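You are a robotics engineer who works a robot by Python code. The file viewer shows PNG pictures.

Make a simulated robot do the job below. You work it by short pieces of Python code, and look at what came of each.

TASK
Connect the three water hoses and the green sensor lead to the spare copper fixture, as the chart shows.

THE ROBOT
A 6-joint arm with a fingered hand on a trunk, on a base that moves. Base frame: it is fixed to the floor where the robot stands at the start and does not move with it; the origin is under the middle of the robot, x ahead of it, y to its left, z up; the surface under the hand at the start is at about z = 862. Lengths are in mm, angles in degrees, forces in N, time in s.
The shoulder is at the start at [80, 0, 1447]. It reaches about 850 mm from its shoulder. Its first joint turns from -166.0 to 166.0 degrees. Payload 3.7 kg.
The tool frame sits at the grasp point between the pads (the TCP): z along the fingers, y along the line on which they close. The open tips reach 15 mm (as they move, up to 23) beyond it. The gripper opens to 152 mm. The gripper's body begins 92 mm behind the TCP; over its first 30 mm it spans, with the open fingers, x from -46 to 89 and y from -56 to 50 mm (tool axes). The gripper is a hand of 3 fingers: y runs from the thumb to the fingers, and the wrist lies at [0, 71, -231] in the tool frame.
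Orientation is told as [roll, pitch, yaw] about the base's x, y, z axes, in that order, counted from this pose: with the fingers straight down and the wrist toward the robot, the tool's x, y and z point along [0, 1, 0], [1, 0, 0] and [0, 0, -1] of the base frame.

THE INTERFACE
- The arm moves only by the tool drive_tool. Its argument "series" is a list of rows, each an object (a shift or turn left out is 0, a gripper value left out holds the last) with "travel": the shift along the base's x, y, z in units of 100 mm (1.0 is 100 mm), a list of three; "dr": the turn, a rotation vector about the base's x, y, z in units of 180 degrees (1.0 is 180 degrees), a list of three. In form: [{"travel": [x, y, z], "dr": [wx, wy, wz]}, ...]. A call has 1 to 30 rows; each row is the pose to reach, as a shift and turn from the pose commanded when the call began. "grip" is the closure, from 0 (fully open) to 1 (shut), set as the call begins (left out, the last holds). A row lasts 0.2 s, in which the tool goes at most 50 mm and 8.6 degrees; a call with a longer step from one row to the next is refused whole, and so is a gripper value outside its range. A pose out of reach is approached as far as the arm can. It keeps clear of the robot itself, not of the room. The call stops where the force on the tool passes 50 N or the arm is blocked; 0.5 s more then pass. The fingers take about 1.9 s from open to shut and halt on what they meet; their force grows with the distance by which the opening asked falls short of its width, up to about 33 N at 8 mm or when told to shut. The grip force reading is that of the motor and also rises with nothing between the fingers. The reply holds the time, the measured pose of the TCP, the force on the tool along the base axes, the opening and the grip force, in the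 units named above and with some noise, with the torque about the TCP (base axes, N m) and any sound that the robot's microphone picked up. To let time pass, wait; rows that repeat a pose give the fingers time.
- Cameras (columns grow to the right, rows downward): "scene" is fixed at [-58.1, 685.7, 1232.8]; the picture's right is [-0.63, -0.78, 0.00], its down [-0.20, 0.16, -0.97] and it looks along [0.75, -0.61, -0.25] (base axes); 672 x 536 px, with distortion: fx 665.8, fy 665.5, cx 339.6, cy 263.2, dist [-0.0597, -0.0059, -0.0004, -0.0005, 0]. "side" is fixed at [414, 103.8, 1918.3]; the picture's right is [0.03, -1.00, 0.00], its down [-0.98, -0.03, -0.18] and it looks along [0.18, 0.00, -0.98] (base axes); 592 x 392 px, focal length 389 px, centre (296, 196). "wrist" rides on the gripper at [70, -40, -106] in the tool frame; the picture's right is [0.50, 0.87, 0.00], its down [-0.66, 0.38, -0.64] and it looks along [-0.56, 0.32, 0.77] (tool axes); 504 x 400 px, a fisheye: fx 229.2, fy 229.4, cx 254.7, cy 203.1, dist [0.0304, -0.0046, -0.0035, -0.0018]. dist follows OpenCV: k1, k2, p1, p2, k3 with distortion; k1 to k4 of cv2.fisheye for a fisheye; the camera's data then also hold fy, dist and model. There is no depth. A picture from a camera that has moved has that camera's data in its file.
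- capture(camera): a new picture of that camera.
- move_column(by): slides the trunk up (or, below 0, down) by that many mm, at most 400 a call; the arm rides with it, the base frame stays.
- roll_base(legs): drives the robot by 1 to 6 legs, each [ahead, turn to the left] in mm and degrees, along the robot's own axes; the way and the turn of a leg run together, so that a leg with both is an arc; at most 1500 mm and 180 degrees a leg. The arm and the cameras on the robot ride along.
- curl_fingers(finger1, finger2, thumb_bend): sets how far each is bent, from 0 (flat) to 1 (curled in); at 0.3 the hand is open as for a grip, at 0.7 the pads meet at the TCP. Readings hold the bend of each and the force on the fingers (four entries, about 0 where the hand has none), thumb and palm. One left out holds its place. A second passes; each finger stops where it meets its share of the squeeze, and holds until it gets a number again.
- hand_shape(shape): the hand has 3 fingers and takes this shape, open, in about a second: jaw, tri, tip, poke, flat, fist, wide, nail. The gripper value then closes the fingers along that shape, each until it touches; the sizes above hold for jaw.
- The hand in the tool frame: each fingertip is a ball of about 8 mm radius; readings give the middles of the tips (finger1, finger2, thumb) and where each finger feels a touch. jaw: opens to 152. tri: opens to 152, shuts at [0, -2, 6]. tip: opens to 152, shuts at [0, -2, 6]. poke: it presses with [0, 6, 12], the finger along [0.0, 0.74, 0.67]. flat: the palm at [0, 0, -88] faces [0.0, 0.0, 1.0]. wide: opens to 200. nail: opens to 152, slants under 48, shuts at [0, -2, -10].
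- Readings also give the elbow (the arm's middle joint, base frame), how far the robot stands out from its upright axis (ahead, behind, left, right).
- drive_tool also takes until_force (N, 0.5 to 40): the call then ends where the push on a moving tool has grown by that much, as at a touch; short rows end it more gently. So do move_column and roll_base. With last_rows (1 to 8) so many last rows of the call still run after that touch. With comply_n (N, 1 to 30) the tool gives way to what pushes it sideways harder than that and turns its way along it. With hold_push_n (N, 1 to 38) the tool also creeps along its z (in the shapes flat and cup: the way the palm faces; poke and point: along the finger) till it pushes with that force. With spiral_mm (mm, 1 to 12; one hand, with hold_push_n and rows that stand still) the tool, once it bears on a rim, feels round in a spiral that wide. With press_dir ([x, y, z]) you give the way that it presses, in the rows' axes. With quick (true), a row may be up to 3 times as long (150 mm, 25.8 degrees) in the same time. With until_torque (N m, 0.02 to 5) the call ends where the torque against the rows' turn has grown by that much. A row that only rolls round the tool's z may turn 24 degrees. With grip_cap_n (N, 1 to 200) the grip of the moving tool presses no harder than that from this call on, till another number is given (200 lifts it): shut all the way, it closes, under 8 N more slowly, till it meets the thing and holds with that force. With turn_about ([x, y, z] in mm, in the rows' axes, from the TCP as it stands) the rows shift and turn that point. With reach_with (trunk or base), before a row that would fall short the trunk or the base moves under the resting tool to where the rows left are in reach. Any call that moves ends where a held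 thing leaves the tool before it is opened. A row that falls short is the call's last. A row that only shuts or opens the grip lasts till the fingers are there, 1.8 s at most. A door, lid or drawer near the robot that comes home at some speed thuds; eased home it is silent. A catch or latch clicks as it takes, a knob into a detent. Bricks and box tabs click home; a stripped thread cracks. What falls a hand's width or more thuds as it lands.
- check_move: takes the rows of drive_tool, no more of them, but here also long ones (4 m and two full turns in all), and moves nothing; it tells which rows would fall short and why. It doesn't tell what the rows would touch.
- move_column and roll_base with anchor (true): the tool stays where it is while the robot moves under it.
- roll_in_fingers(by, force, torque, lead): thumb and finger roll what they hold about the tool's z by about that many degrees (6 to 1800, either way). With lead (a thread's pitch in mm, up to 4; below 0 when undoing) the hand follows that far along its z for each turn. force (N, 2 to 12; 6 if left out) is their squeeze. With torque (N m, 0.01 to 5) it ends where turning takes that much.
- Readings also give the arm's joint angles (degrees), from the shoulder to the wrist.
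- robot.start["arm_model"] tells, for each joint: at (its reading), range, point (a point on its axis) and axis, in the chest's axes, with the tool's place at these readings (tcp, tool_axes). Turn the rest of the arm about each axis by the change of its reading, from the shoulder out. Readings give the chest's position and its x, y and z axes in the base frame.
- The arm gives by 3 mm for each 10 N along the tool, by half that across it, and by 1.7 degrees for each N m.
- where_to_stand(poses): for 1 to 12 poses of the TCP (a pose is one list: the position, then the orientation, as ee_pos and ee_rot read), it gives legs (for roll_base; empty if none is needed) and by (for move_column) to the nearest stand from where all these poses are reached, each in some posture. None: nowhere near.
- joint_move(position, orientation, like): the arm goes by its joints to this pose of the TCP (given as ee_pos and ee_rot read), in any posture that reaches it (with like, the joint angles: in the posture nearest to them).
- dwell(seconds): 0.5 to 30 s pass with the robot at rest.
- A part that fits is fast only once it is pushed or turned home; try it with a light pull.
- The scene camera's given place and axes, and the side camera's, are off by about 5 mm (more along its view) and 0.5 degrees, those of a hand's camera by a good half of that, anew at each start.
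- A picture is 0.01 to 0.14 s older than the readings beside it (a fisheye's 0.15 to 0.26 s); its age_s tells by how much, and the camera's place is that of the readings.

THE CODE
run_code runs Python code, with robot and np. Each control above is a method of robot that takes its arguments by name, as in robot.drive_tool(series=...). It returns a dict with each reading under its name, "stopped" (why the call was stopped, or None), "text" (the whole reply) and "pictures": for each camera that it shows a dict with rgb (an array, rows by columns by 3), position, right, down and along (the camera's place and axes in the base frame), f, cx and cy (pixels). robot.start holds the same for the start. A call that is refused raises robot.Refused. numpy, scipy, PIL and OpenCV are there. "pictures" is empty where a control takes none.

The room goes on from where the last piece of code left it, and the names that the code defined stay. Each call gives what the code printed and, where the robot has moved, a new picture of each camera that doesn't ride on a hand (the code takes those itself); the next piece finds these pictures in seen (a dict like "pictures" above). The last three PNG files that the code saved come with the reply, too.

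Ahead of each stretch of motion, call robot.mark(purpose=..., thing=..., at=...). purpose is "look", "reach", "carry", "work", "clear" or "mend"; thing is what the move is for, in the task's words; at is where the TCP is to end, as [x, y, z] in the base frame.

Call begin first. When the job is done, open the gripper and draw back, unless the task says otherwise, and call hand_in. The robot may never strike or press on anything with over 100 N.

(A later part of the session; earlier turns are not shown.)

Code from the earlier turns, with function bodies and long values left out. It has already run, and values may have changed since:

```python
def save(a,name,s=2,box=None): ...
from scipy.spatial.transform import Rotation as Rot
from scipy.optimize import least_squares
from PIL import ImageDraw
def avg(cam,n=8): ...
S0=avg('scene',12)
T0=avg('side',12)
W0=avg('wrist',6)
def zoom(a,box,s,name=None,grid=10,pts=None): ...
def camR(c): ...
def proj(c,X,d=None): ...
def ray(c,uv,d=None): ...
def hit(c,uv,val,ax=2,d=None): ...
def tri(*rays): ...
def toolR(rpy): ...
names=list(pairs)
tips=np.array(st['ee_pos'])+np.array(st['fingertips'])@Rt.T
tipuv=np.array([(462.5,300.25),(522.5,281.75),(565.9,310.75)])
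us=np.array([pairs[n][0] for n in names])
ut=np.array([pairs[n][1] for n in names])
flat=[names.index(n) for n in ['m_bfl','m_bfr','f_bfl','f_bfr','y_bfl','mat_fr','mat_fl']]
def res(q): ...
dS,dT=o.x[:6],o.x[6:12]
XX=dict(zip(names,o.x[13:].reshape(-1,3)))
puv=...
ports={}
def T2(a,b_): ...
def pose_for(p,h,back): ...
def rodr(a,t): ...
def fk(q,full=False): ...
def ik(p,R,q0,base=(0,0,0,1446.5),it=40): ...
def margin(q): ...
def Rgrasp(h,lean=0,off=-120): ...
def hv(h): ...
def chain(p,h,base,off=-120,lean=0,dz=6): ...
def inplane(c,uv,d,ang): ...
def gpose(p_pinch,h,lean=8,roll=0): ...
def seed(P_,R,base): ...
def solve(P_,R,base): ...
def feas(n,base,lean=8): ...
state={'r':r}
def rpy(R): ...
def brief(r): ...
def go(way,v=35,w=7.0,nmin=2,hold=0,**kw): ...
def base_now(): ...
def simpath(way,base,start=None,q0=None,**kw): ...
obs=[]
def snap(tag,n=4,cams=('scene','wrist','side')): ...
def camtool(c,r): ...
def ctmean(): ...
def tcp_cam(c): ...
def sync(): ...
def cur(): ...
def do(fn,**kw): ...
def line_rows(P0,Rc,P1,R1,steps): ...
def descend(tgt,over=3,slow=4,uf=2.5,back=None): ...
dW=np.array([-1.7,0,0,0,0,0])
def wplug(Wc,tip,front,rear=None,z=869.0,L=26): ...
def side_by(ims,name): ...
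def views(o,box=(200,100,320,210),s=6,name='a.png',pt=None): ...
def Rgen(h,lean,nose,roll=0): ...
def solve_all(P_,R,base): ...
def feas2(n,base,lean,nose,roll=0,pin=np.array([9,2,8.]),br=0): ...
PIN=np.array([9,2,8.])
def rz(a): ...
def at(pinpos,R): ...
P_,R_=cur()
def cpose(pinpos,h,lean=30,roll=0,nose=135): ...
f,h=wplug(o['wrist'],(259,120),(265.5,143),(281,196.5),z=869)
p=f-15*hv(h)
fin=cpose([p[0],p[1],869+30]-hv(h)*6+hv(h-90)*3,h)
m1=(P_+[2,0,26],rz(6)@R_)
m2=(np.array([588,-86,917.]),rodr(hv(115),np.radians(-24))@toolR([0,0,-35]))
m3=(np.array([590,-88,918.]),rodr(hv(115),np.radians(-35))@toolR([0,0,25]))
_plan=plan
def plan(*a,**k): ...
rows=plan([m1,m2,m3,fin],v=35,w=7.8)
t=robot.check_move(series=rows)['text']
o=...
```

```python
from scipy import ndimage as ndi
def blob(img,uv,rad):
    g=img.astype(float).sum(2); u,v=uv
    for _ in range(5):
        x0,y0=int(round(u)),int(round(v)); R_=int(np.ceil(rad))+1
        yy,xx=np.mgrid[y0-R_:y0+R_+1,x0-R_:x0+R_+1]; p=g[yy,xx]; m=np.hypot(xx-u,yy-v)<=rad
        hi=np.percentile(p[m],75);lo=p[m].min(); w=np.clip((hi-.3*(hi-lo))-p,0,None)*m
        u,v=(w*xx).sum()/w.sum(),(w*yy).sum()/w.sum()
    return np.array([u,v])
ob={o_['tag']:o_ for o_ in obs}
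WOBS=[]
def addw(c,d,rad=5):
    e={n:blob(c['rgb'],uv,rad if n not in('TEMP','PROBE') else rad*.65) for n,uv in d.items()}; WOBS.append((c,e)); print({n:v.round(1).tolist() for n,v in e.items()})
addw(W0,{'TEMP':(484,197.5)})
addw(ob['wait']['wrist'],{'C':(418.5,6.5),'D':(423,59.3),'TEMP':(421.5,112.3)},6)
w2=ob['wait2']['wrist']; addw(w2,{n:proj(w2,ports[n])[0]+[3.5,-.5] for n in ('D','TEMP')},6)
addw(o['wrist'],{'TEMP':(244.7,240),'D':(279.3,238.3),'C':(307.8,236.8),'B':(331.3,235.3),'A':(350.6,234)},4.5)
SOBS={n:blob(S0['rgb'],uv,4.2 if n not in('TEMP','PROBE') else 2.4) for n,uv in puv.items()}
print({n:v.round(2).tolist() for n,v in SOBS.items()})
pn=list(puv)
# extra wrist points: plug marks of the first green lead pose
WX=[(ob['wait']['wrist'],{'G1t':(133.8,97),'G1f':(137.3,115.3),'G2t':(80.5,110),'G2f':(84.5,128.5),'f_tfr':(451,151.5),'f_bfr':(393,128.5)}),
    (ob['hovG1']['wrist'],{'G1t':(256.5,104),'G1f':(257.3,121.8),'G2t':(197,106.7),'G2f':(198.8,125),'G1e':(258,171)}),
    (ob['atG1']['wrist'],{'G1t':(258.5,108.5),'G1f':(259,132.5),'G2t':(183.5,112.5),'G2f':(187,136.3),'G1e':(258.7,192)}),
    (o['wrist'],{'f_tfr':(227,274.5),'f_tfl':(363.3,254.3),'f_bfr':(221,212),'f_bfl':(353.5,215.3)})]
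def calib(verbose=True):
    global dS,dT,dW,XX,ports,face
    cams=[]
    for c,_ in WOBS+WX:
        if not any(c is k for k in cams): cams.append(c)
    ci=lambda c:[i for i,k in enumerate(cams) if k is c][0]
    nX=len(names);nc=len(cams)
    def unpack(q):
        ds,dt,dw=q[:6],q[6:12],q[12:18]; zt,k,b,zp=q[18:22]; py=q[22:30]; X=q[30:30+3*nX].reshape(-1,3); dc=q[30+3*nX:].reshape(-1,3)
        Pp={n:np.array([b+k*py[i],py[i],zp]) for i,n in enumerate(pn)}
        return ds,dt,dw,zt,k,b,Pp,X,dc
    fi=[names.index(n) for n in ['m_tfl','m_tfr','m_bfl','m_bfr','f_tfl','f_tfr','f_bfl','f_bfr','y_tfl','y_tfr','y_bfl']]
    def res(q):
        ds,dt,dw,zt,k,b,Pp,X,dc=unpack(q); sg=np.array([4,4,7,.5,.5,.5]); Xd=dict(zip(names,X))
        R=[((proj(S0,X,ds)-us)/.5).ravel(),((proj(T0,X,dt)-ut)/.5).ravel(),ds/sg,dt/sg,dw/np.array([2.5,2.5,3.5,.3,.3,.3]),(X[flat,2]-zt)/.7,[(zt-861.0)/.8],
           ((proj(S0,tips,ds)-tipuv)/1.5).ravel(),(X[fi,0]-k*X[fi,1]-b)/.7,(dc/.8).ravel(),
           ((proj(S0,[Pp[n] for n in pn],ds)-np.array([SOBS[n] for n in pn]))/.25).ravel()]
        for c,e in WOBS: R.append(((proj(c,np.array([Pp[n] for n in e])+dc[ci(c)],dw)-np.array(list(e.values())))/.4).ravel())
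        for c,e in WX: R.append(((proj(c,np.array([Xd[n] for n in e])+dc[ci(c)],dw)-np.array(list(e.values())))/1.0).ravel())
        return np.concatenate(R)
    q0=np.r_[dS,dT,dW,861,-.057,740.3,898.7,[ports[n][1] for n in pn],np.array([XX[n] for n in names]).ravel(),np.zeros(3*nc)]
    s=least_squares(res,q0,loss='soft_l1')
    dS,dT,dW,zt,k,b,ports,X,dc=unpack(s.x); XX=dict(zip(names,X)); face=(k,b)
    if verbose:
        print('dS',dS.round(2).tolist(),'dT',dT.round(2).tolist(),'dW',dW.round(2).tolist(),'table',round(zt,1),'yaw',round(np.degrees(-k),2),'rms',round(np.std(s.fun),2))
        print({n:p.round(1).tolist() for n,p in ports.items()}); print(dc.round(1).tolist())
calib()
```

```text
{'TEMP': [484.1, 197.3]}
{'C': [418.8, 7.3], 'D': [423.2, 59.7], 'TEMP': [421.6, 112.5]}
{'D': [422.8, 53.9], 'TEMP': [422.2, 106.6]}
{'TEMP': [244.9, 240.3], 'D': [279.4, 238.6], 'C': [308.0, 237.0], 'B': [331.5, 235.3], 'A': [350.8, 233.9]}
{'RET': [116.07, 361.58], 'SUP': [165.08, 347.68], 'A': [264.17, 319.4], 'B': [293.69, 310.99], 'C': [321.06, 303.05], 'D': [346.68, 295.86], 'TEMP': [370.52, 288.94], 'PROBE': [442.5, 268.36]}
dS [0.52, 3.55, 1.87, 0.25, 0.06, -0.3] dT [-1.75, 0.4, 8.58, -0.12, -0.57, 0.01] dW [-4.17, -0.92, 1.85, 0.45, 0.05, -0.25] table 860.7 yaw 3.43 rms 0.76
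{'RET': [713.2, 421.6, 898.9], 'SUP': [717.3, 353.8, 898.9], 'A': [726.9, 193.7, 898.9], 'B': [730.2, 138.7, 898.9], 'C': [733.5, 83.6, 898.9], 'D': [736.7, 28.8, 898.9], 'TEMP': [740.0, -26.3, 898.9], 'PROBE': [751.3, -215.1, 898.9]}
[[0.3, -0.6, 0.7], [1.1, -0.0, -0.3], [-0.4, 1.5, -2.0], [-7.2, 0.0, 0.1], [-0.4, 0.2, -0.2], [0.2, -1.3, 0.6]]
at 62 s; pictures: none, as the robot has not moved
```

```python
for c,e in WOBS: print({n:(proj(c,ports[n],dW)[0]-v).round(1).tolist() for n,v in e.items()})
for c,e in WX: print({n:(proj(c,XX[n],dW)[0]-v).round(1).tolist() for n,v in e.items()})
print({n:(proj(S0,ports[n],dS)[0]-v).round(2).tolist() for n,v in SOBS.items()})
c=o['wrist'];print(c['position'],camR(c).round(3).tolist(), camtool(c,o['r']))
for n,v in WOBS[3][1].items(): 
    print(n,tri(ray(c,v),ray(S0,SOBS[n],dS)), tri(ray(c,v,dW),ray(S0,SOBS[n],dS)))
P_,R_=cur();tp=P_+np.array(state['r']['fingertips'])@R_.T
print(proj(c,tp,dW),proj(c,tp))
zoom(o['scene']['rgb'],(400,220,545,335),9,'a.png',pts=proj(o['scene'],tp,dS))
```

```text
{'TEMP': [-0.1, -1.2]}
{'C': [-0.3, -0.5], 'D': [-0.3, -0.2], 'TEMP': [-0.3, -0.1]}
{'D': [2.0, 1.7], 'TEMP': [1.7, 2.0]}
{'TEMP': [-2.8, 0.1], 'D': [-3.0, 0.9], 'C': [-3.4, 1.4], 'B': [-3.6, 2.0], 'A': [-4.0, 2.4]}
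{'G1t': [-1.6, 1.1], 'G1f': [-1.6, 0.9], 'G2t': [-1.6, 1.2], 'G2f': [-1.5, 0.9], 'f_tfr': [0.3, -0.2], 'f_bfr': [0.0, -0.1]}
{'G1t': [0.8, -0.4], 'G1f': [0.8, 0.3], 'G2t': [0.3, -0.0], 'G2f': [0.8, 0.6], 'G1e': [0.4, 0.8]}
{'G1t': [-1.0, -2.0], 'G1f': [-0.8, -2.9], 'G2t': [-0.1, -2.3], 'G2f': [-0.6, -2.9], 'G1e': [-0.7, -2.6]}
{'f_tfr': [-1.6, -0.5], 'f_tfl': [-3.2, 1.4], 'f_bfr': [-1.8, -0.1], 'f_bfl': [-2.4, 1.9]}
{'RET': [0.01, 0.04], 'SUP': [0.0, 0.0], 'A': [-0.07, 0.05], 'B': [-0.09, 0.02], 'C': [0.06, 0.08], 'D': [0.04, -0.06], 'TEMP': [0.24, -0.04], 'PROBE': [-0.02, -0.08]}
[ 484.3 -177.4  960.3] [[-0.542, 0.83, 0.13], [0.363, 0.092, 0.927], [0.758, 0.55, -0.352]] (array([  70.7,  -40.8, -106.3]), array([[ 0.5,  0.9,  0. ],
       [-0.7,  0.4, -0.6],
       [-0.6,  0.3,  0.8]]))
TEMP (array([734.1, -20.7, 900.2]), [1.1, 1.1]) (array([737.6, -23.7, 899.6]), [0.2, 0.2])
D (array([729.6,  34.3, 899.7]), [1.9, 1.9]) (array([733.4,  31.3, 899.3]), [0.8, 0.8])
C (array([725.2,  89.4, 899.5]), [2.7, 2.7]) (array([729.2,  86.6, 899.2]), [1.5, 1.5])
B (array([720.5, 144.5, 899.1]), [3.5, 3.5]) (array([724.7, 141.8, 898.9]), [2.0, 2.0])
A (array([715.8, 199.7, 898.9]), [4.3, 4.3]) (array([720.2, 197.3, 898.9]), [2.6, 2.6])
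[[314.8 158.3]
 [259.8 301.2]
 [237.6 172.1]] [[306.8 159.1]
 [254.5 301.3]
 [230.7 172.7]]
at 62 s; pictures: a.png
```

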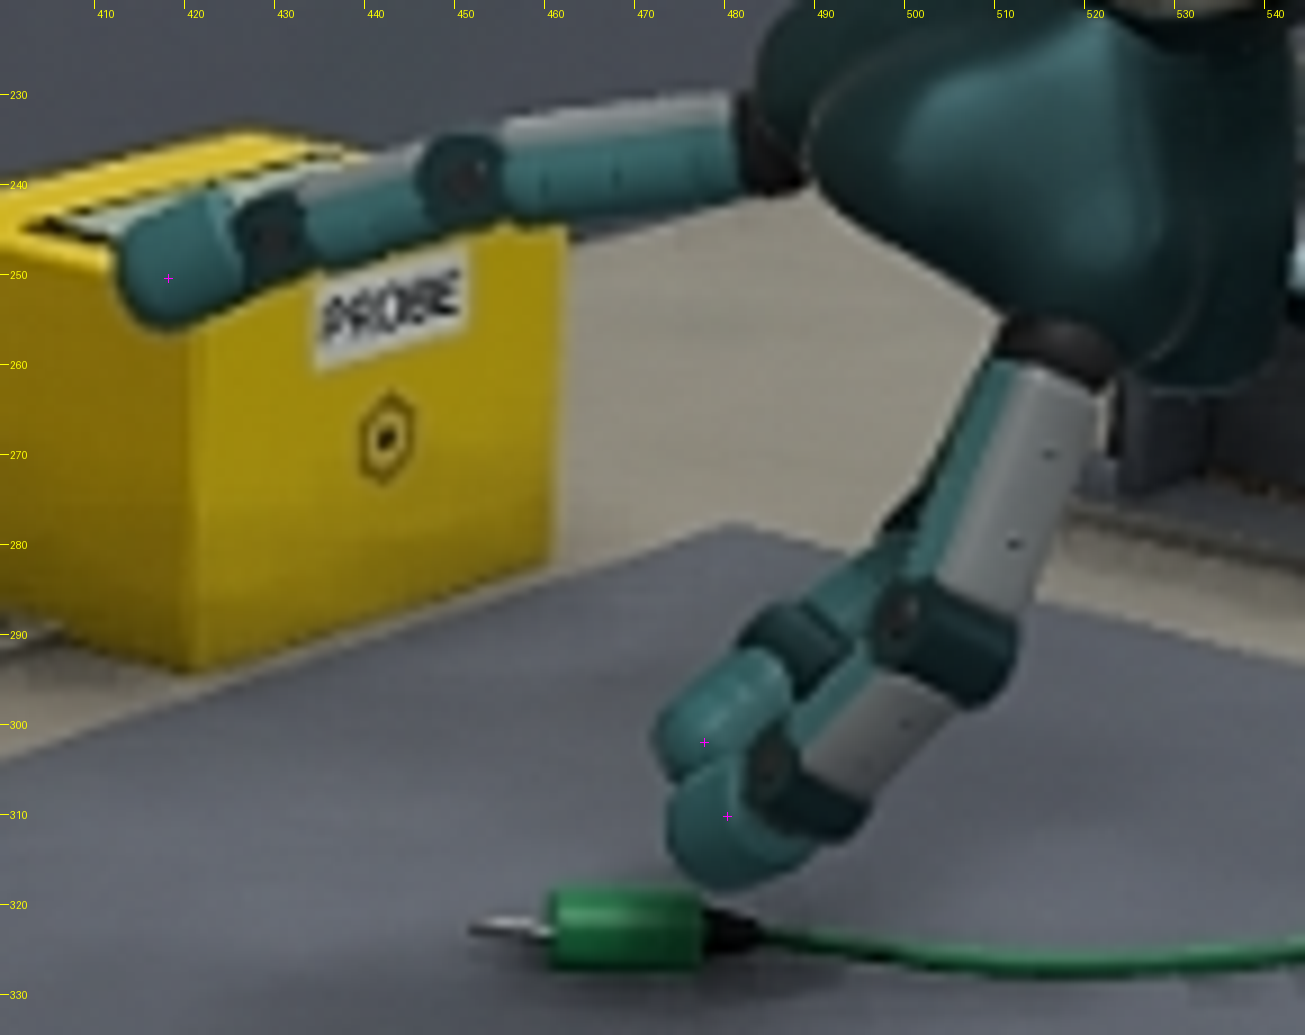

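```python
dS=np.array([0.33,3.47,2.23,0.27,0.12,-0.44]); dT=np.array([0.48,-0.47,9.49,-0.17,-0.42,-0.02])
ports={'RET':[716.1,422,898.8],'SUP':[720,354,898.8],'A':[729.2,194,898.8],'B':[732.3,139.1,898.8],'C':[735.4,84.4,898.8],'D':[738.6,29.7,898.8],'TEMP':[741.7,-25.1,898.8],'PROBE':[752.5,-214,898.8]}
ports={k:np.array(v,float) for k,v in ports.items()}
dW=np.array([-1.9,0,0,0,0.15,0])
DIM={'green':dict(r=7.5,L=26,n=13.5,nr=1.75),'white':dict(r=8.3,L=26,n=16,nr=4.5),'red':dict(r=8.3,L=26,n=16,nr=4.5),'blue':dict(r=8.3,L=26,n=16,nr=4.5)}
def axis(h,pit): return np.array([np.cos(np.radians(h))*np.cos(np.radians(pit)),np.sin(np.radians(h))*np.cos(np.radians(pit)),np.sin(np.radians(pit))])
def ring(c,a,r,n=36):
    e1=np.cross(a,[0,0,1.]);e1/=np.linalg.norm(e1);e2=np.cross(a,e1);t=np.linspace(0,2*np.pi,n,endpoint=False)
    return c+r*(np.outer(np.cos(t),e1)+np.outer(np.sin(t),e2))
def colmap(img,col):
    f=img.astype(float);R,G,B=f[...,0],f[...,1],f[...,2];s=f.sum(2)+15
    if col=='green': return np.clip(((G-np.maximum(R,B))/s-.03)/.14,0,1)
    if col=='red': return np.clip(((R-np.maximum(G,B))/s-.03)/.22,0,1)
    if col=='blue': return np.clip(((B-np.maximum(G,R))/s-.05)/.2,0,1)
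def overlay(c,d,f,a,col,s=8,half=45,extra=None,gain=1.0,cen=None):
    D=DIM[col]; m=proj(c,f-a*10,d)[0] if cen is None else cen; x0,y0=int(m[0])-half,int(m[1])-half
    img=c['rgb'] if gain==1 else (255*(c['rgb']/255.)**(1/gain)).astype(np.uint8)
    im=zoom(img,(x0,y0,x0+2*half,y0+2*half),s,grid=10); dr=ImageDraw.Draw(im)
    for cc,rr,cl in [(f,D['r'],'yellow'),(f-a*D['L'],D['r'],'orange'),(f+a*D['n'],D['nr'],'magenta')]+(extra or []):
        uv=(proj(c,ring(cc,a,rr),d)-[x0-.5,y0-.5])*s
        for p in uv: dr.ellipse([p[0]-1,p[1]-1,p[0]+1,p[1]+1],fill=cl)
    return im
c=o['wrist']
rear=hit(c,(266.5,123.5),869,d=dW); fr=hit(c,(273,147.3),869,d=dW); print(rear,fr,np.linalg.norm(fr-rear),np.degrees(np.arctan2(*(fr-rear)[[1,0]])))
f=np.array([589.2,-81.3,869]);h=46
side_by([overlay(c,dW,f,hv(h),'green',gain=1.6),overlay(o['scene'],dS,f,hv(h),'green',s=14,half=25)],'a.png')
r=do('curl_fingers',finger1=0.585,thumb_bend=0.69)
```

```text
[ 565.7 -104.1  869. ] [584.9 -84.7 869. ] 27.371557383437825 45.33938940732572
stopped: None | time=62.9 ee_pos=[583.6, -104.2, 907.4] ee_rot=[-22.1, -20.6, 95.1] contact_force=[-1.0, -0.2, 0.0] mean force=[-0.15, -0.13, -0.24] moment=[0.03, 0.0, -0.02] bend=[0.58, 0.0, 0.68] finger forces=[0.1, 0.0, 0.0, 0.1, 0.0, 0.0] fingertips=[[26.9, 15.8, 6.4], [-99.6, 57.3, -13.8], [0.3, -10.0, 6.4]] joint angles=[-63.8, -10.3, 0.0, 107.2, -25.4, -87.6, -59.3] robot x, y, heading=[221.7, -175.1, -38.8] chest position=[219.6, -172.7, 1476.9]
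  tcp [ 583.  -105.5  907.9] [-22.1 -20.7  95.1]
at 63 s; pictures: scene, side, a.png
```

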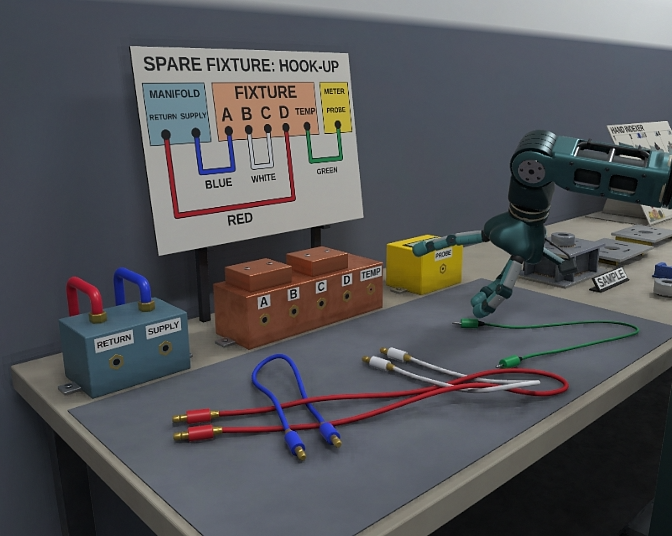

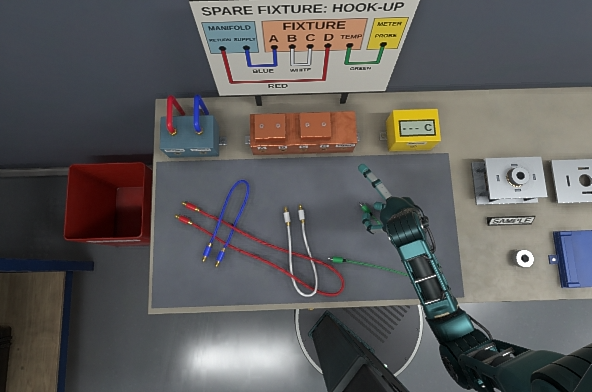

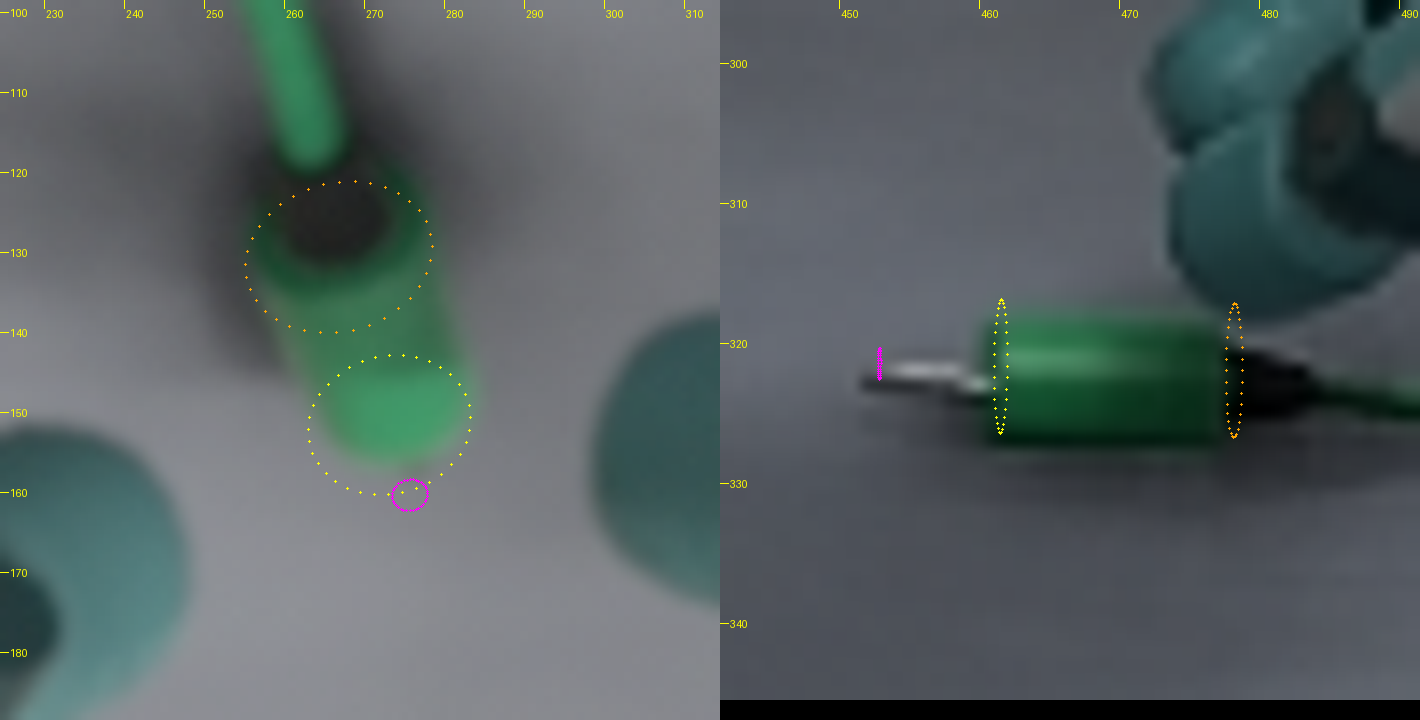

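```python
PIN=np.array([10.7,1.5,8.5])
def down_to(tg,over=4.0,uf=2.0,back=0.3,lat_by=16):
    P0,Rc=cur(); P1,R1=tg; d=P1-P0; rv=Rot.from_matrix(R1@Rc.T).as_rotvec(); H=-d[2]
    n=max(2,int(np.ceil((H-3.5)/5)))
    zs=list(np.linspace(0,H-3.5,n+1)[1:])+list(np.arange(H-2.5,H+over+.01,.8))
    rows=[]
    for z in zs:
        f=min(1,z/max(H-lat_by,zs[0])); rows.append({'travel':[d[0]*f/100,d[1]*f/100,-z/100],'dr':(rv*f/np.pi).tolist()})
    rows.append({'travel':[d[0]/100,d[1]/100,-(zs[-1]-back)/100],'dr':(rv/np.pi).tolist()})
    return do('drive_tool',series=rows,until_force=uf,last_rows=1)
f=np.array([589.5,-80.8,868]);h=46
tg=cpose(f-15*hv(h),h,30,2)
print(tg[0])
r=down_to(tg)
o=snap('pre5',n=3)
def views(o,box=(205,110,325,220),s=6,name='a.png',pt=None,gain=1.5):
    a=zoom((255*(o['wrist']['rgb']/255.)**(1/gain)).astype(np.uint8),box,s,grid=10)
    P_,R_=cur();c=proj(o['scene'],P_+R_@PIN if pt is None else pt,dS)[0].astype(int)
    b=zoom((255*(o['scene']['rgb']/255.)**(1/gain)).astype(np.uint8),(c[0]-40,c[1]-35,c[0]+40,c[1]+25),11)
    side_by([a,b],name)
views(o)
```

```text
[586.5 -96.8 878.3]
stopped: None | time=65.8 ee_pos=[588.1, -96.4, 881.9] ee_rot=[-21.1, -22.3, 94.6] contact_force=[0.8, -0.3, 1.9] moment=[0.01, 0.0, 0.02] bend=[0.58, 0.0, 0.67] finger forces=[0.1, 0.0, 0.1, 0.0, 2.3, 0.1] fingertips=[[27.4, 16.4, 7.4], [-99.6, 57.3, -13.8], [0.1, -11.8, 5.2]] joint angles=[-63.4, -8.6, 0.0, 100.4, -23.7, -83.3, -57.6] robot x, y, heading=[221.7, -175.1, -38.8] chest position=[219.3, -172.8, 1476.9]
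  >> touch: [-, -, [4.9, -12.5, 14.7]]
  >> joints allow a turn about the tool's z of: [250.0, -80.0]
  >> a touch in row 8; it went on from row 16
  tcp [587.9 -97.3 881. ] [-21.1 -22.4  94.6]
at 66 s; pictures: scene, side, a.png
```

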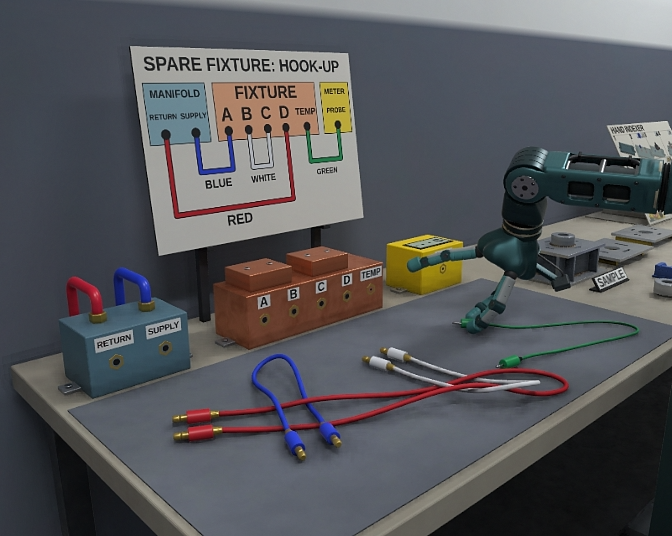

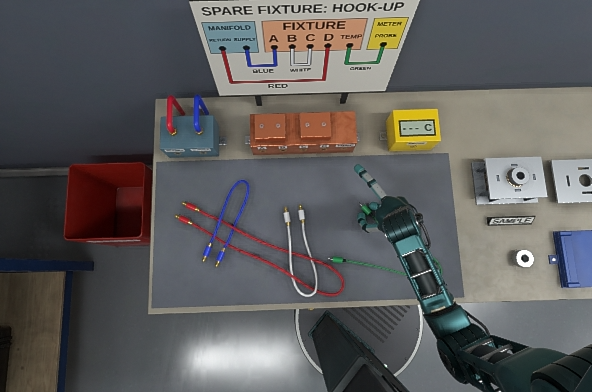

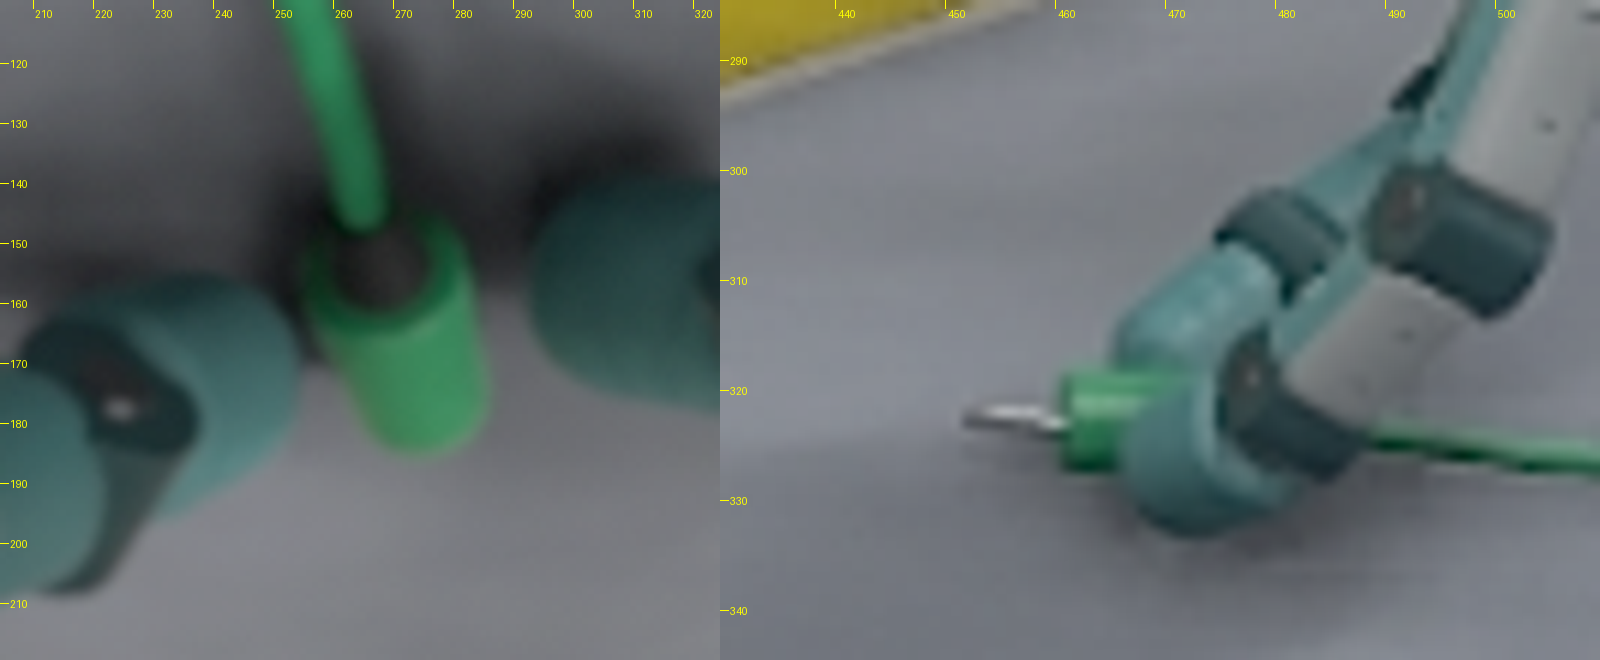

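```python
r=do('curl_fingers',finger1=0.61)
P_,R_=cur()
rv=hv(46)*np.radians(-3.0)
piv=R_@np.array([4.9,-12.5,14.7])
r=do('drive_tool',series=[{'travel':[0,0,.003],'dr':(rv*f_/np.pi).tolist()} for f_ in (.5,1)],turn_about=piv.tolist())
o=snap('pre5b',n=3);views(o,name='a.png')
r=do('curl_fingers',finger1=0.657)
r=do('dwell',seconds=0.6)
o=snap('grip5',n=3);views(o,name='b.png')
```

```text
stopped: None | time=67.1 ee_pos=[587.6, -96.4, 882.0] ee_rot=[-21.1, -22.3, 94.6] contact_force=[0.4, -1.3, 2.3] mean force=[0.03, -0.61, 2.22] moment=[-0.05, 0.0, 0.02] bend=[0.61, 0.0, 0.66] finger forces=[0.0, 0.0, 0.1, 0.1, 1.6, 0.0] fingertips=[[21.9, 13.1, 5.9], [-99.6, 57.3, -13.8], [0.4, -13.6, 5.1]] joint angles=[-63.5, -8.6, 0.0, 100.4, -23.7, -83.4, -57.5] robot x, y, heading=[221.7, -175.1, -38.8] chest position=[219.1, -173.0, 1476.9]
  >> touch: [-, -, [5.1, -14.7, 14.2]]
  tcp [587.4 -97.2 881.2] [-21.1 -22.3  94.5]
stopped: None | time=68.0 ee_pos=[585.7, -95.5, 880.9] ee_rot=[-22.9, -20.4, 95.4] contact_force=[-0.6, -0.1, 0.6] moment=[0.05, -0.01, 0.0] bend=[0.61, 0.0, 0.7] finger forces=[1.0, 0.0, 0.0, 0.0, 0.6, 0.0] fingertips=[[21.9, 13.1, 5.9], [-99.6, 57.3, -13.8], [0.8, -5.6, 5.1]] joint angles=[-66.1, -9.4, 0.0, 100.5, -26.6, -82.8, -54.5] robot x, y, heading=[221.7, -175.1, -38.8] chest position=[219.5, -172.7, 1476.9]
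  >> touch: [[18.5, 7.6, 10.3], -, [6.6, -1.5, 7.5]]
  >> joints allow a turn about the tool's z of: [250.0, -80.0]
  tcp [586.5 -96.4 881.4] [-23.  -20.3  95.3]
stopped: None | time=69.3 ee_pos=[585.2, -95.1, 882.9] ee_rot=[-23.0, -20.5, 95.4] contact_force=[-0.3, 0.5, 2.6] mean force=[-1.17, -0.11, 3.51] moment=[0.07, 0.08, 0.01] bend=[0.62, 0.0, 0.7] finger forces=[8.3, 0.1, 0.0, 0.0, 4.0, 0.1] fingertips=[[19.0, 11.5, 9.1], [-99.6, 57.3, -13.8], [0.0, -7.4, 5.9]] joint angles=[-65.9, -9.4, 0.0, 100.9, -26.4, -83.1, -54.8] robot x, y, heading=[221.7, -175.1, -38.8] chest position=[218.8, -173.0, 1476.9]
  >> touch: [[17.3, 5.7, 14.4], -, [5.4, -3.2, 8.6]]
  tcp [585.5 -96.  882.4] [-22.9 -20.5  95.3]
stopped: None | time=69.9 ee_pos=[585.3, -95.1, 882.8] ee_rot=[-23.0, -20.5, 95.4] contact_force=[-0.9, -0.5, 3.7] mean force=[-1.34, -0.09, 3.84] moment=[0.06, 0.09, 0.05] bend=[0.62, 0.0, 0.7] finger forces=[8.5, 0.0, 0.0, 0.0, 4.2, 0.0] fingertips=[[18.7, 10.7, 7.7], [-99.6, 57.3, -13.8], [0.0, -7.4, 5.9]] joint angles=[-66.0, -9.4, 0.0, 100.9, -26.4, -83.1, -54.8] robot x, y, heading=[221.7, -175.1, -38.8] chest position=[218.9, -172.9, 1476.9]
  >> touch: [[17.4, 5.5, 13.0], -, [4.6, -4.0, 8.1]]
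  tcp [585.6 -95.9 882.3] [-22.9 -20.5  95.3]
at 70 s; pictures: scene, side, a.png, b.png
```

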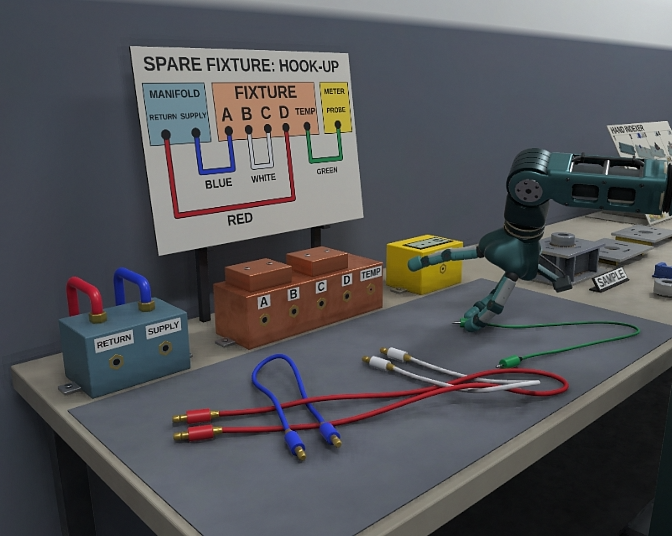

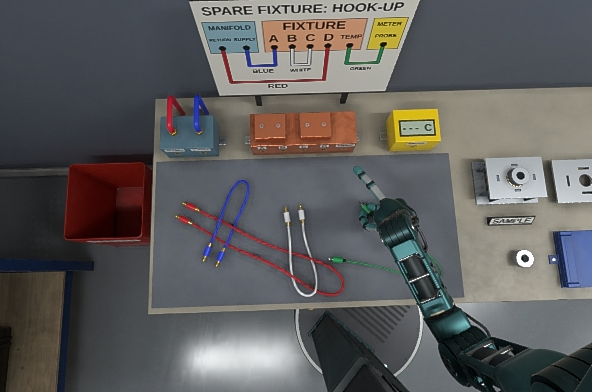

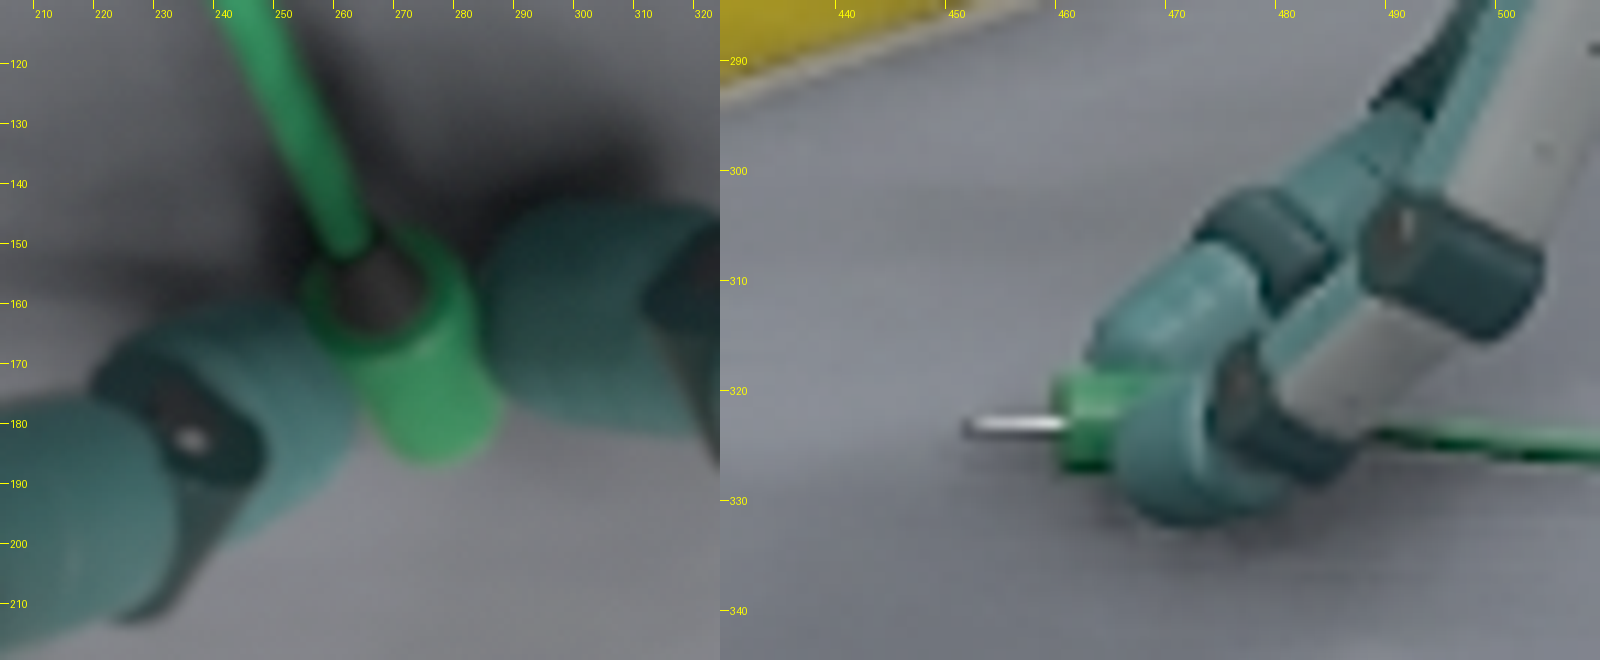

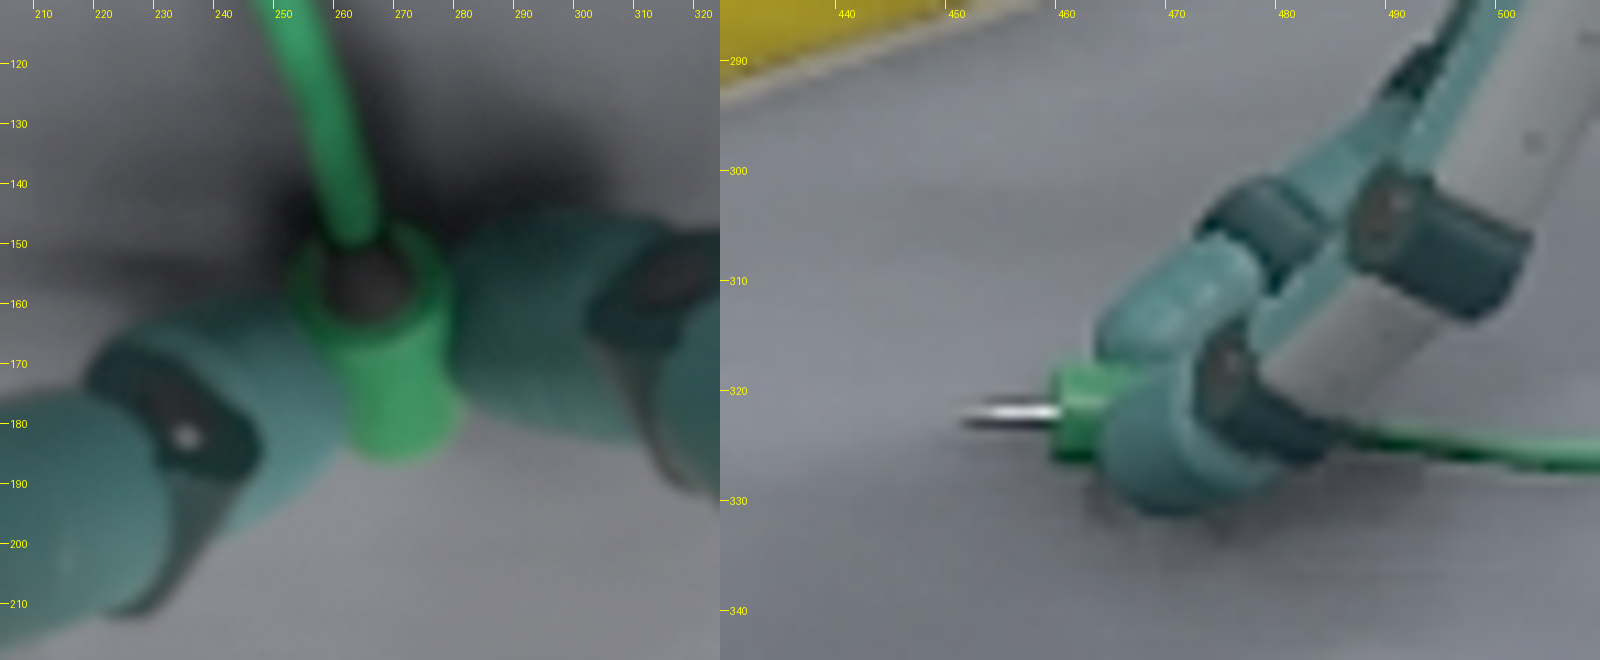

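```python
robot.mark(purpose='carry',thing='green sensor lead plug',at=[736,-222,910])
r=do('drive_tool',series=[{'travel':[0,0,z/100]} for z in (1,2.5,5,8,11,13,14)])
o=snap('lift5',n=3);views(o,name='b.png')
```

```text
stopped: None | time=71.6 ee_pos=[585.7, -94.8, 896.3] ee_rot=[-23.0, -20.4, 95.3] contact_force=[-0.2, 0.4, -0.5] moment=[-0.01, 0.0, 0.03] bend=[0.62, 0.0, 0.7] finger forces=[3.9, 0.0, 0.0, 0.0, 3.5, 0.0] fingertips=[[19.0, 11.6, 9.3], [-99.6, 57.3, -13.8], [-0.4, -6.2, 6.1]] joint angles=[-66.2, -9.5, 0.0, 103.9, -26.5, -85.8, -55.9] robot x, y, heading=[221.7, -175.1, -38.8] chest position=[219.6, -172.8, 1476.9]
  >> touch: [[15.8, 5.4, 8.8], -, [4.7, -3.3, 7.8]]
  >> joints allow a turn about the tool's z of: [250.0, -80.0]
  tcp [586.4 -94.1 896.6] [-23.1 -20.3  95.4]
at 72 s; pictures: scene, side, b.png
```

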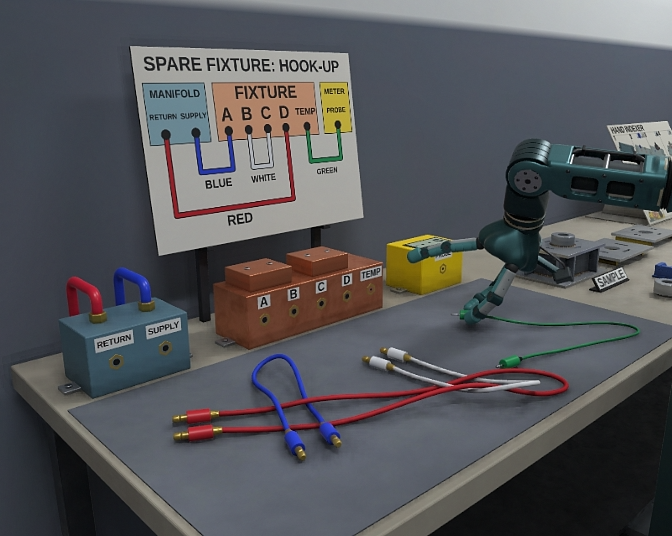

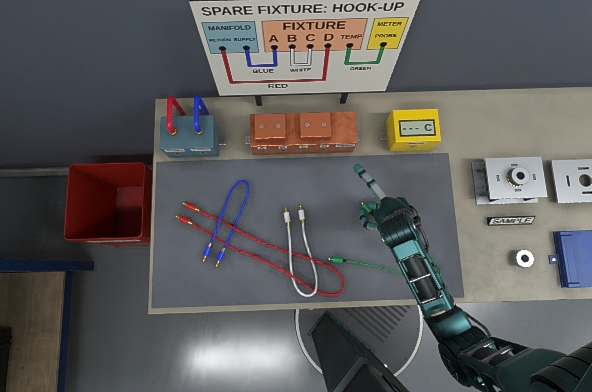

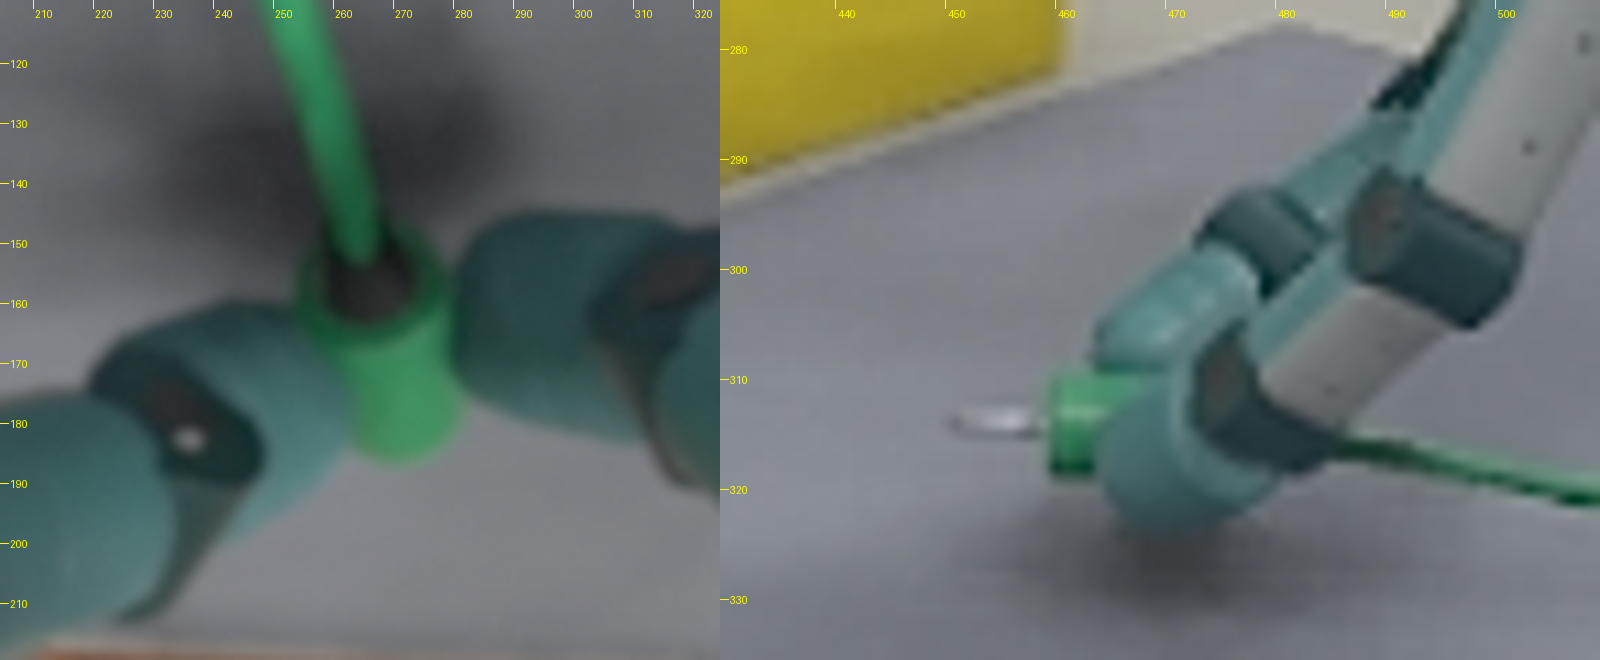

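```python
def camT(c):
    """the wrist camera as seen in the tool frame"""
    p,M=ctmean(); d=dict(c); d['position']=p; d['right'],d['down'],d['along']=M; return d
def fit_hand(o,col,rear_uv,front_uv,mid,scene_pts=None,h0=None,verbose=True):
    D=DIM[col]; c=o['wrist']; P_,R_=tcp_cam(c); midw=P_+R_@np.array(mid,float)
    a0=R_@rodr(np.array([0,0,1.]),0)@np.array([-.612,.612,.5]); h0=np.degrees(np.arctan2(a0[1],a0[0])); p0=np.degrees(np.arcsin(a0[2]))
    def res(q):
        f=q[:3];a=axis(q[3],q[4]); off=q[5:8]
        e=midw-f; R=[(proj(c,f-a*D['L'],dW)[0]-rear_uv)/.4,(proj(c,f,dW)[0]-front_uv)/.4,np.cross(e,a)/1.5,[(e@a+15)/2.0],[(q[4]-p0)/8],off/2.5]
        for s_,uv in (scene_pts or []): R.append((proj(o['scene'],f+a*s_+off,dS)[0]-uv)/.3)
        return np.concatenate(R)
    s=least_squares(res,np.r_[midw+15*a0,h0,p0,0,0,0]); q=s.x; a=axis(q[3],q[4])
    fT=R_.T@(q[:3]-P_); aT=R_.T@a
    if verbose: print('front',q[:3],'head',round(q[3],1),'pitch',round(q[4],1),'off',q[5:8],'tool',fT,aT.round(3).tolist(),'rms',round(np.std(s.fun),2),'pinch behind front',round((q[:3]-midw)@a,1))
    return fT,aT,q
DIM['green']['r']=7.2
fT,aT,q=fit_hand(o,'green',(266.3,157),(270.7,177.0),(10.2,1.05,8.3),[(13.5,(450.3,313.9)),(0,(459.6,314.2))])
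a=axis(q[3],q[4])
side_by([overlay(o['wrist'],dW,q[:3],a,'green',gain=1.6,s=10,half=36),overlay(o['scene'],dS,q[:3]+q[5:8],a,'green',s=14,half=25,gain=1.4)],'a.png')
```

```text
front [590.5 -80.  883.5] head 42.0 pitch -0.4 off [ 1.   2.  -1.9] tool [ 1.7  8.2 17.8] [-0.656, 0.556, 0.511] rms 0.63 pinch behind front 14.5
at 72 s; pictures: a.png
```

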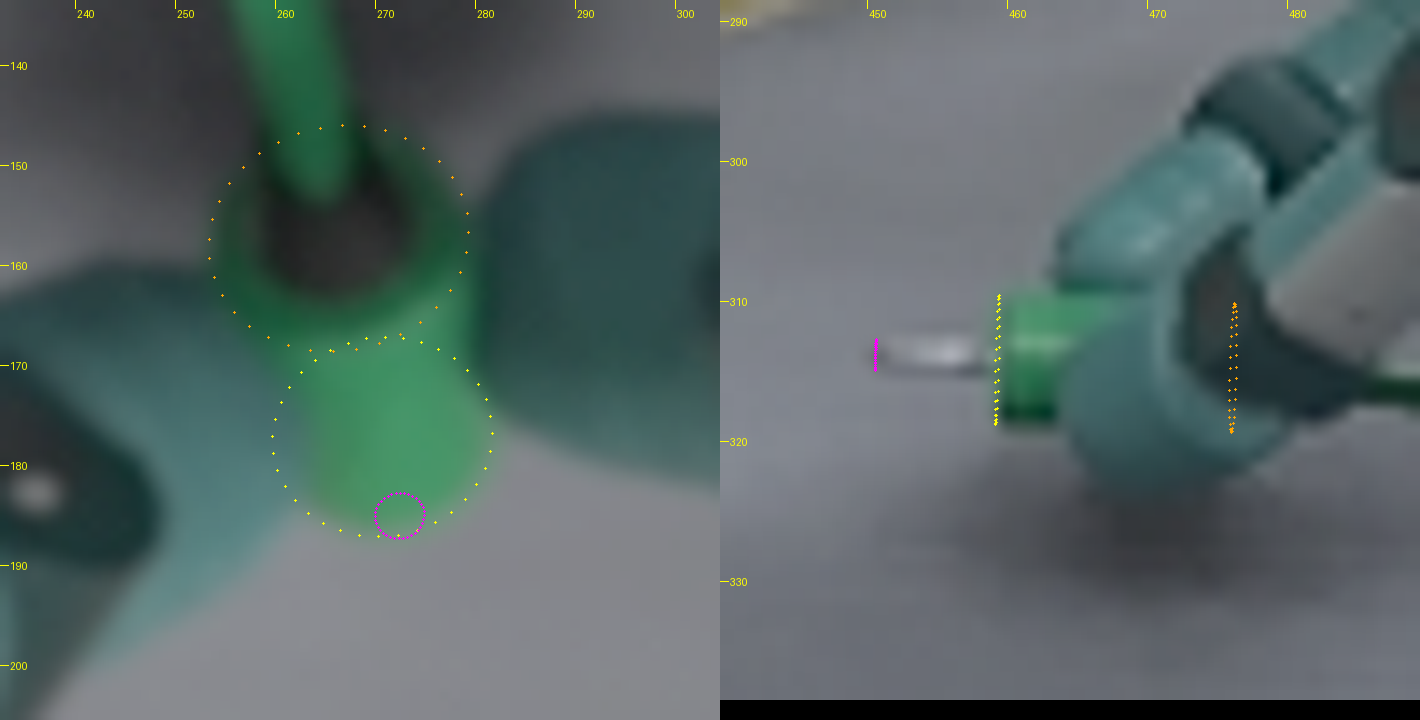

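```python
HF=3.3
def plugpose(front,h,fT,aT,roll=0,pit=0):
    """tool pose that puts the held plug's front face at `front`, heading h; roll counted from a level pinch line"""
    e1=np.array(aT)/np.linalg.norm(aT); up=np.array([0,0,-1.])*np.cos(np.radians(30))+np.array([-.707,.707,0])*np.sin(np.radians(30))
    e2=np.cross(up,e1);e2/=np.linalg.norm(e2);e3=np.cross(e1,e2)
    w1=axis(h,pit);w2=hv(h+90);w3=np.cross(w1,w2)
    R=rodr(w1,np.radians(roll))@np.array([w1,w2,w3]).T@np.array([e1,e2,e3])
    return np.array(front,float)-R@fT,R
pre=plugpose(ports['PROBE']-hv(HF)*(13.5+20)+[0,0,1.5],HF,fT,aT)
mid=plugpose([660,-160,898],18,fT,aT)
print(pre[0],rpy(pre[1]),simpath([mid,pre],base_now(),v=25,w=5))
r=go([mid,pre],v=25,w=5,hold=1)
o=snap('prePROBE',n=4)
P_,R_=cur();f=P_+R_@fT;a=R_@aT
ex=[(ports['PROBE'],2,'cyan')]
side_by([overlay(o['wrist'],dW,f,a,'green',gain=1.4,s=8,half=50,extra=ex,cen=(270,185)),overlay(o['scene'],dS,f,a,'green',s=12,half=33,gain=1.4,extra=ex)],'a.png')
```

```text
[ 706.9 -224.5  913.3] [-22.9 -21.2  56.7] ([27, 26, 25, 23, 22, 21, 20, 20, 20], array([-44.8,   8. ,  88.2, -27.2, -94.9, -41.1]))
stopped: None | time=74.0 ee_pos=[708.3, -224.0, 911.4] ee_rot=[-22.9, -21.2, 56.5] contact_force=[1.0, 0.1, -0.1] moment=[-0.03, -0.01, 0.01] bend=[0.62, 0.0, 0.7] finger forces=[3.8, 0.0, 0.0, 0.0, 3.4, 0.0] fingertips=[[19.0, 11.6, 9.3], [-99.6, 57.3, -13.8], [-0.4, -6.2, 6.1]] joint angles=[-44.9, 8.0, 0.0, 87.7, -27.1, -94.6, -40.7] robot x, y, heading=[221.7, -175.1, -38.8] chest position=[219.7, -172.8, 1476.9]
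  >> touch: [[14.1, 6.2, 8.3], -, [5.3, -3.2, 8.0]]
  >> joints allow a turn about the tool's z of: [220.0, -110.0]
  tcp [ 708.6 -225.8  911. ] [-22.9 -21.2  56.6]
at 74 s; pictures: scene, side, a.png
```

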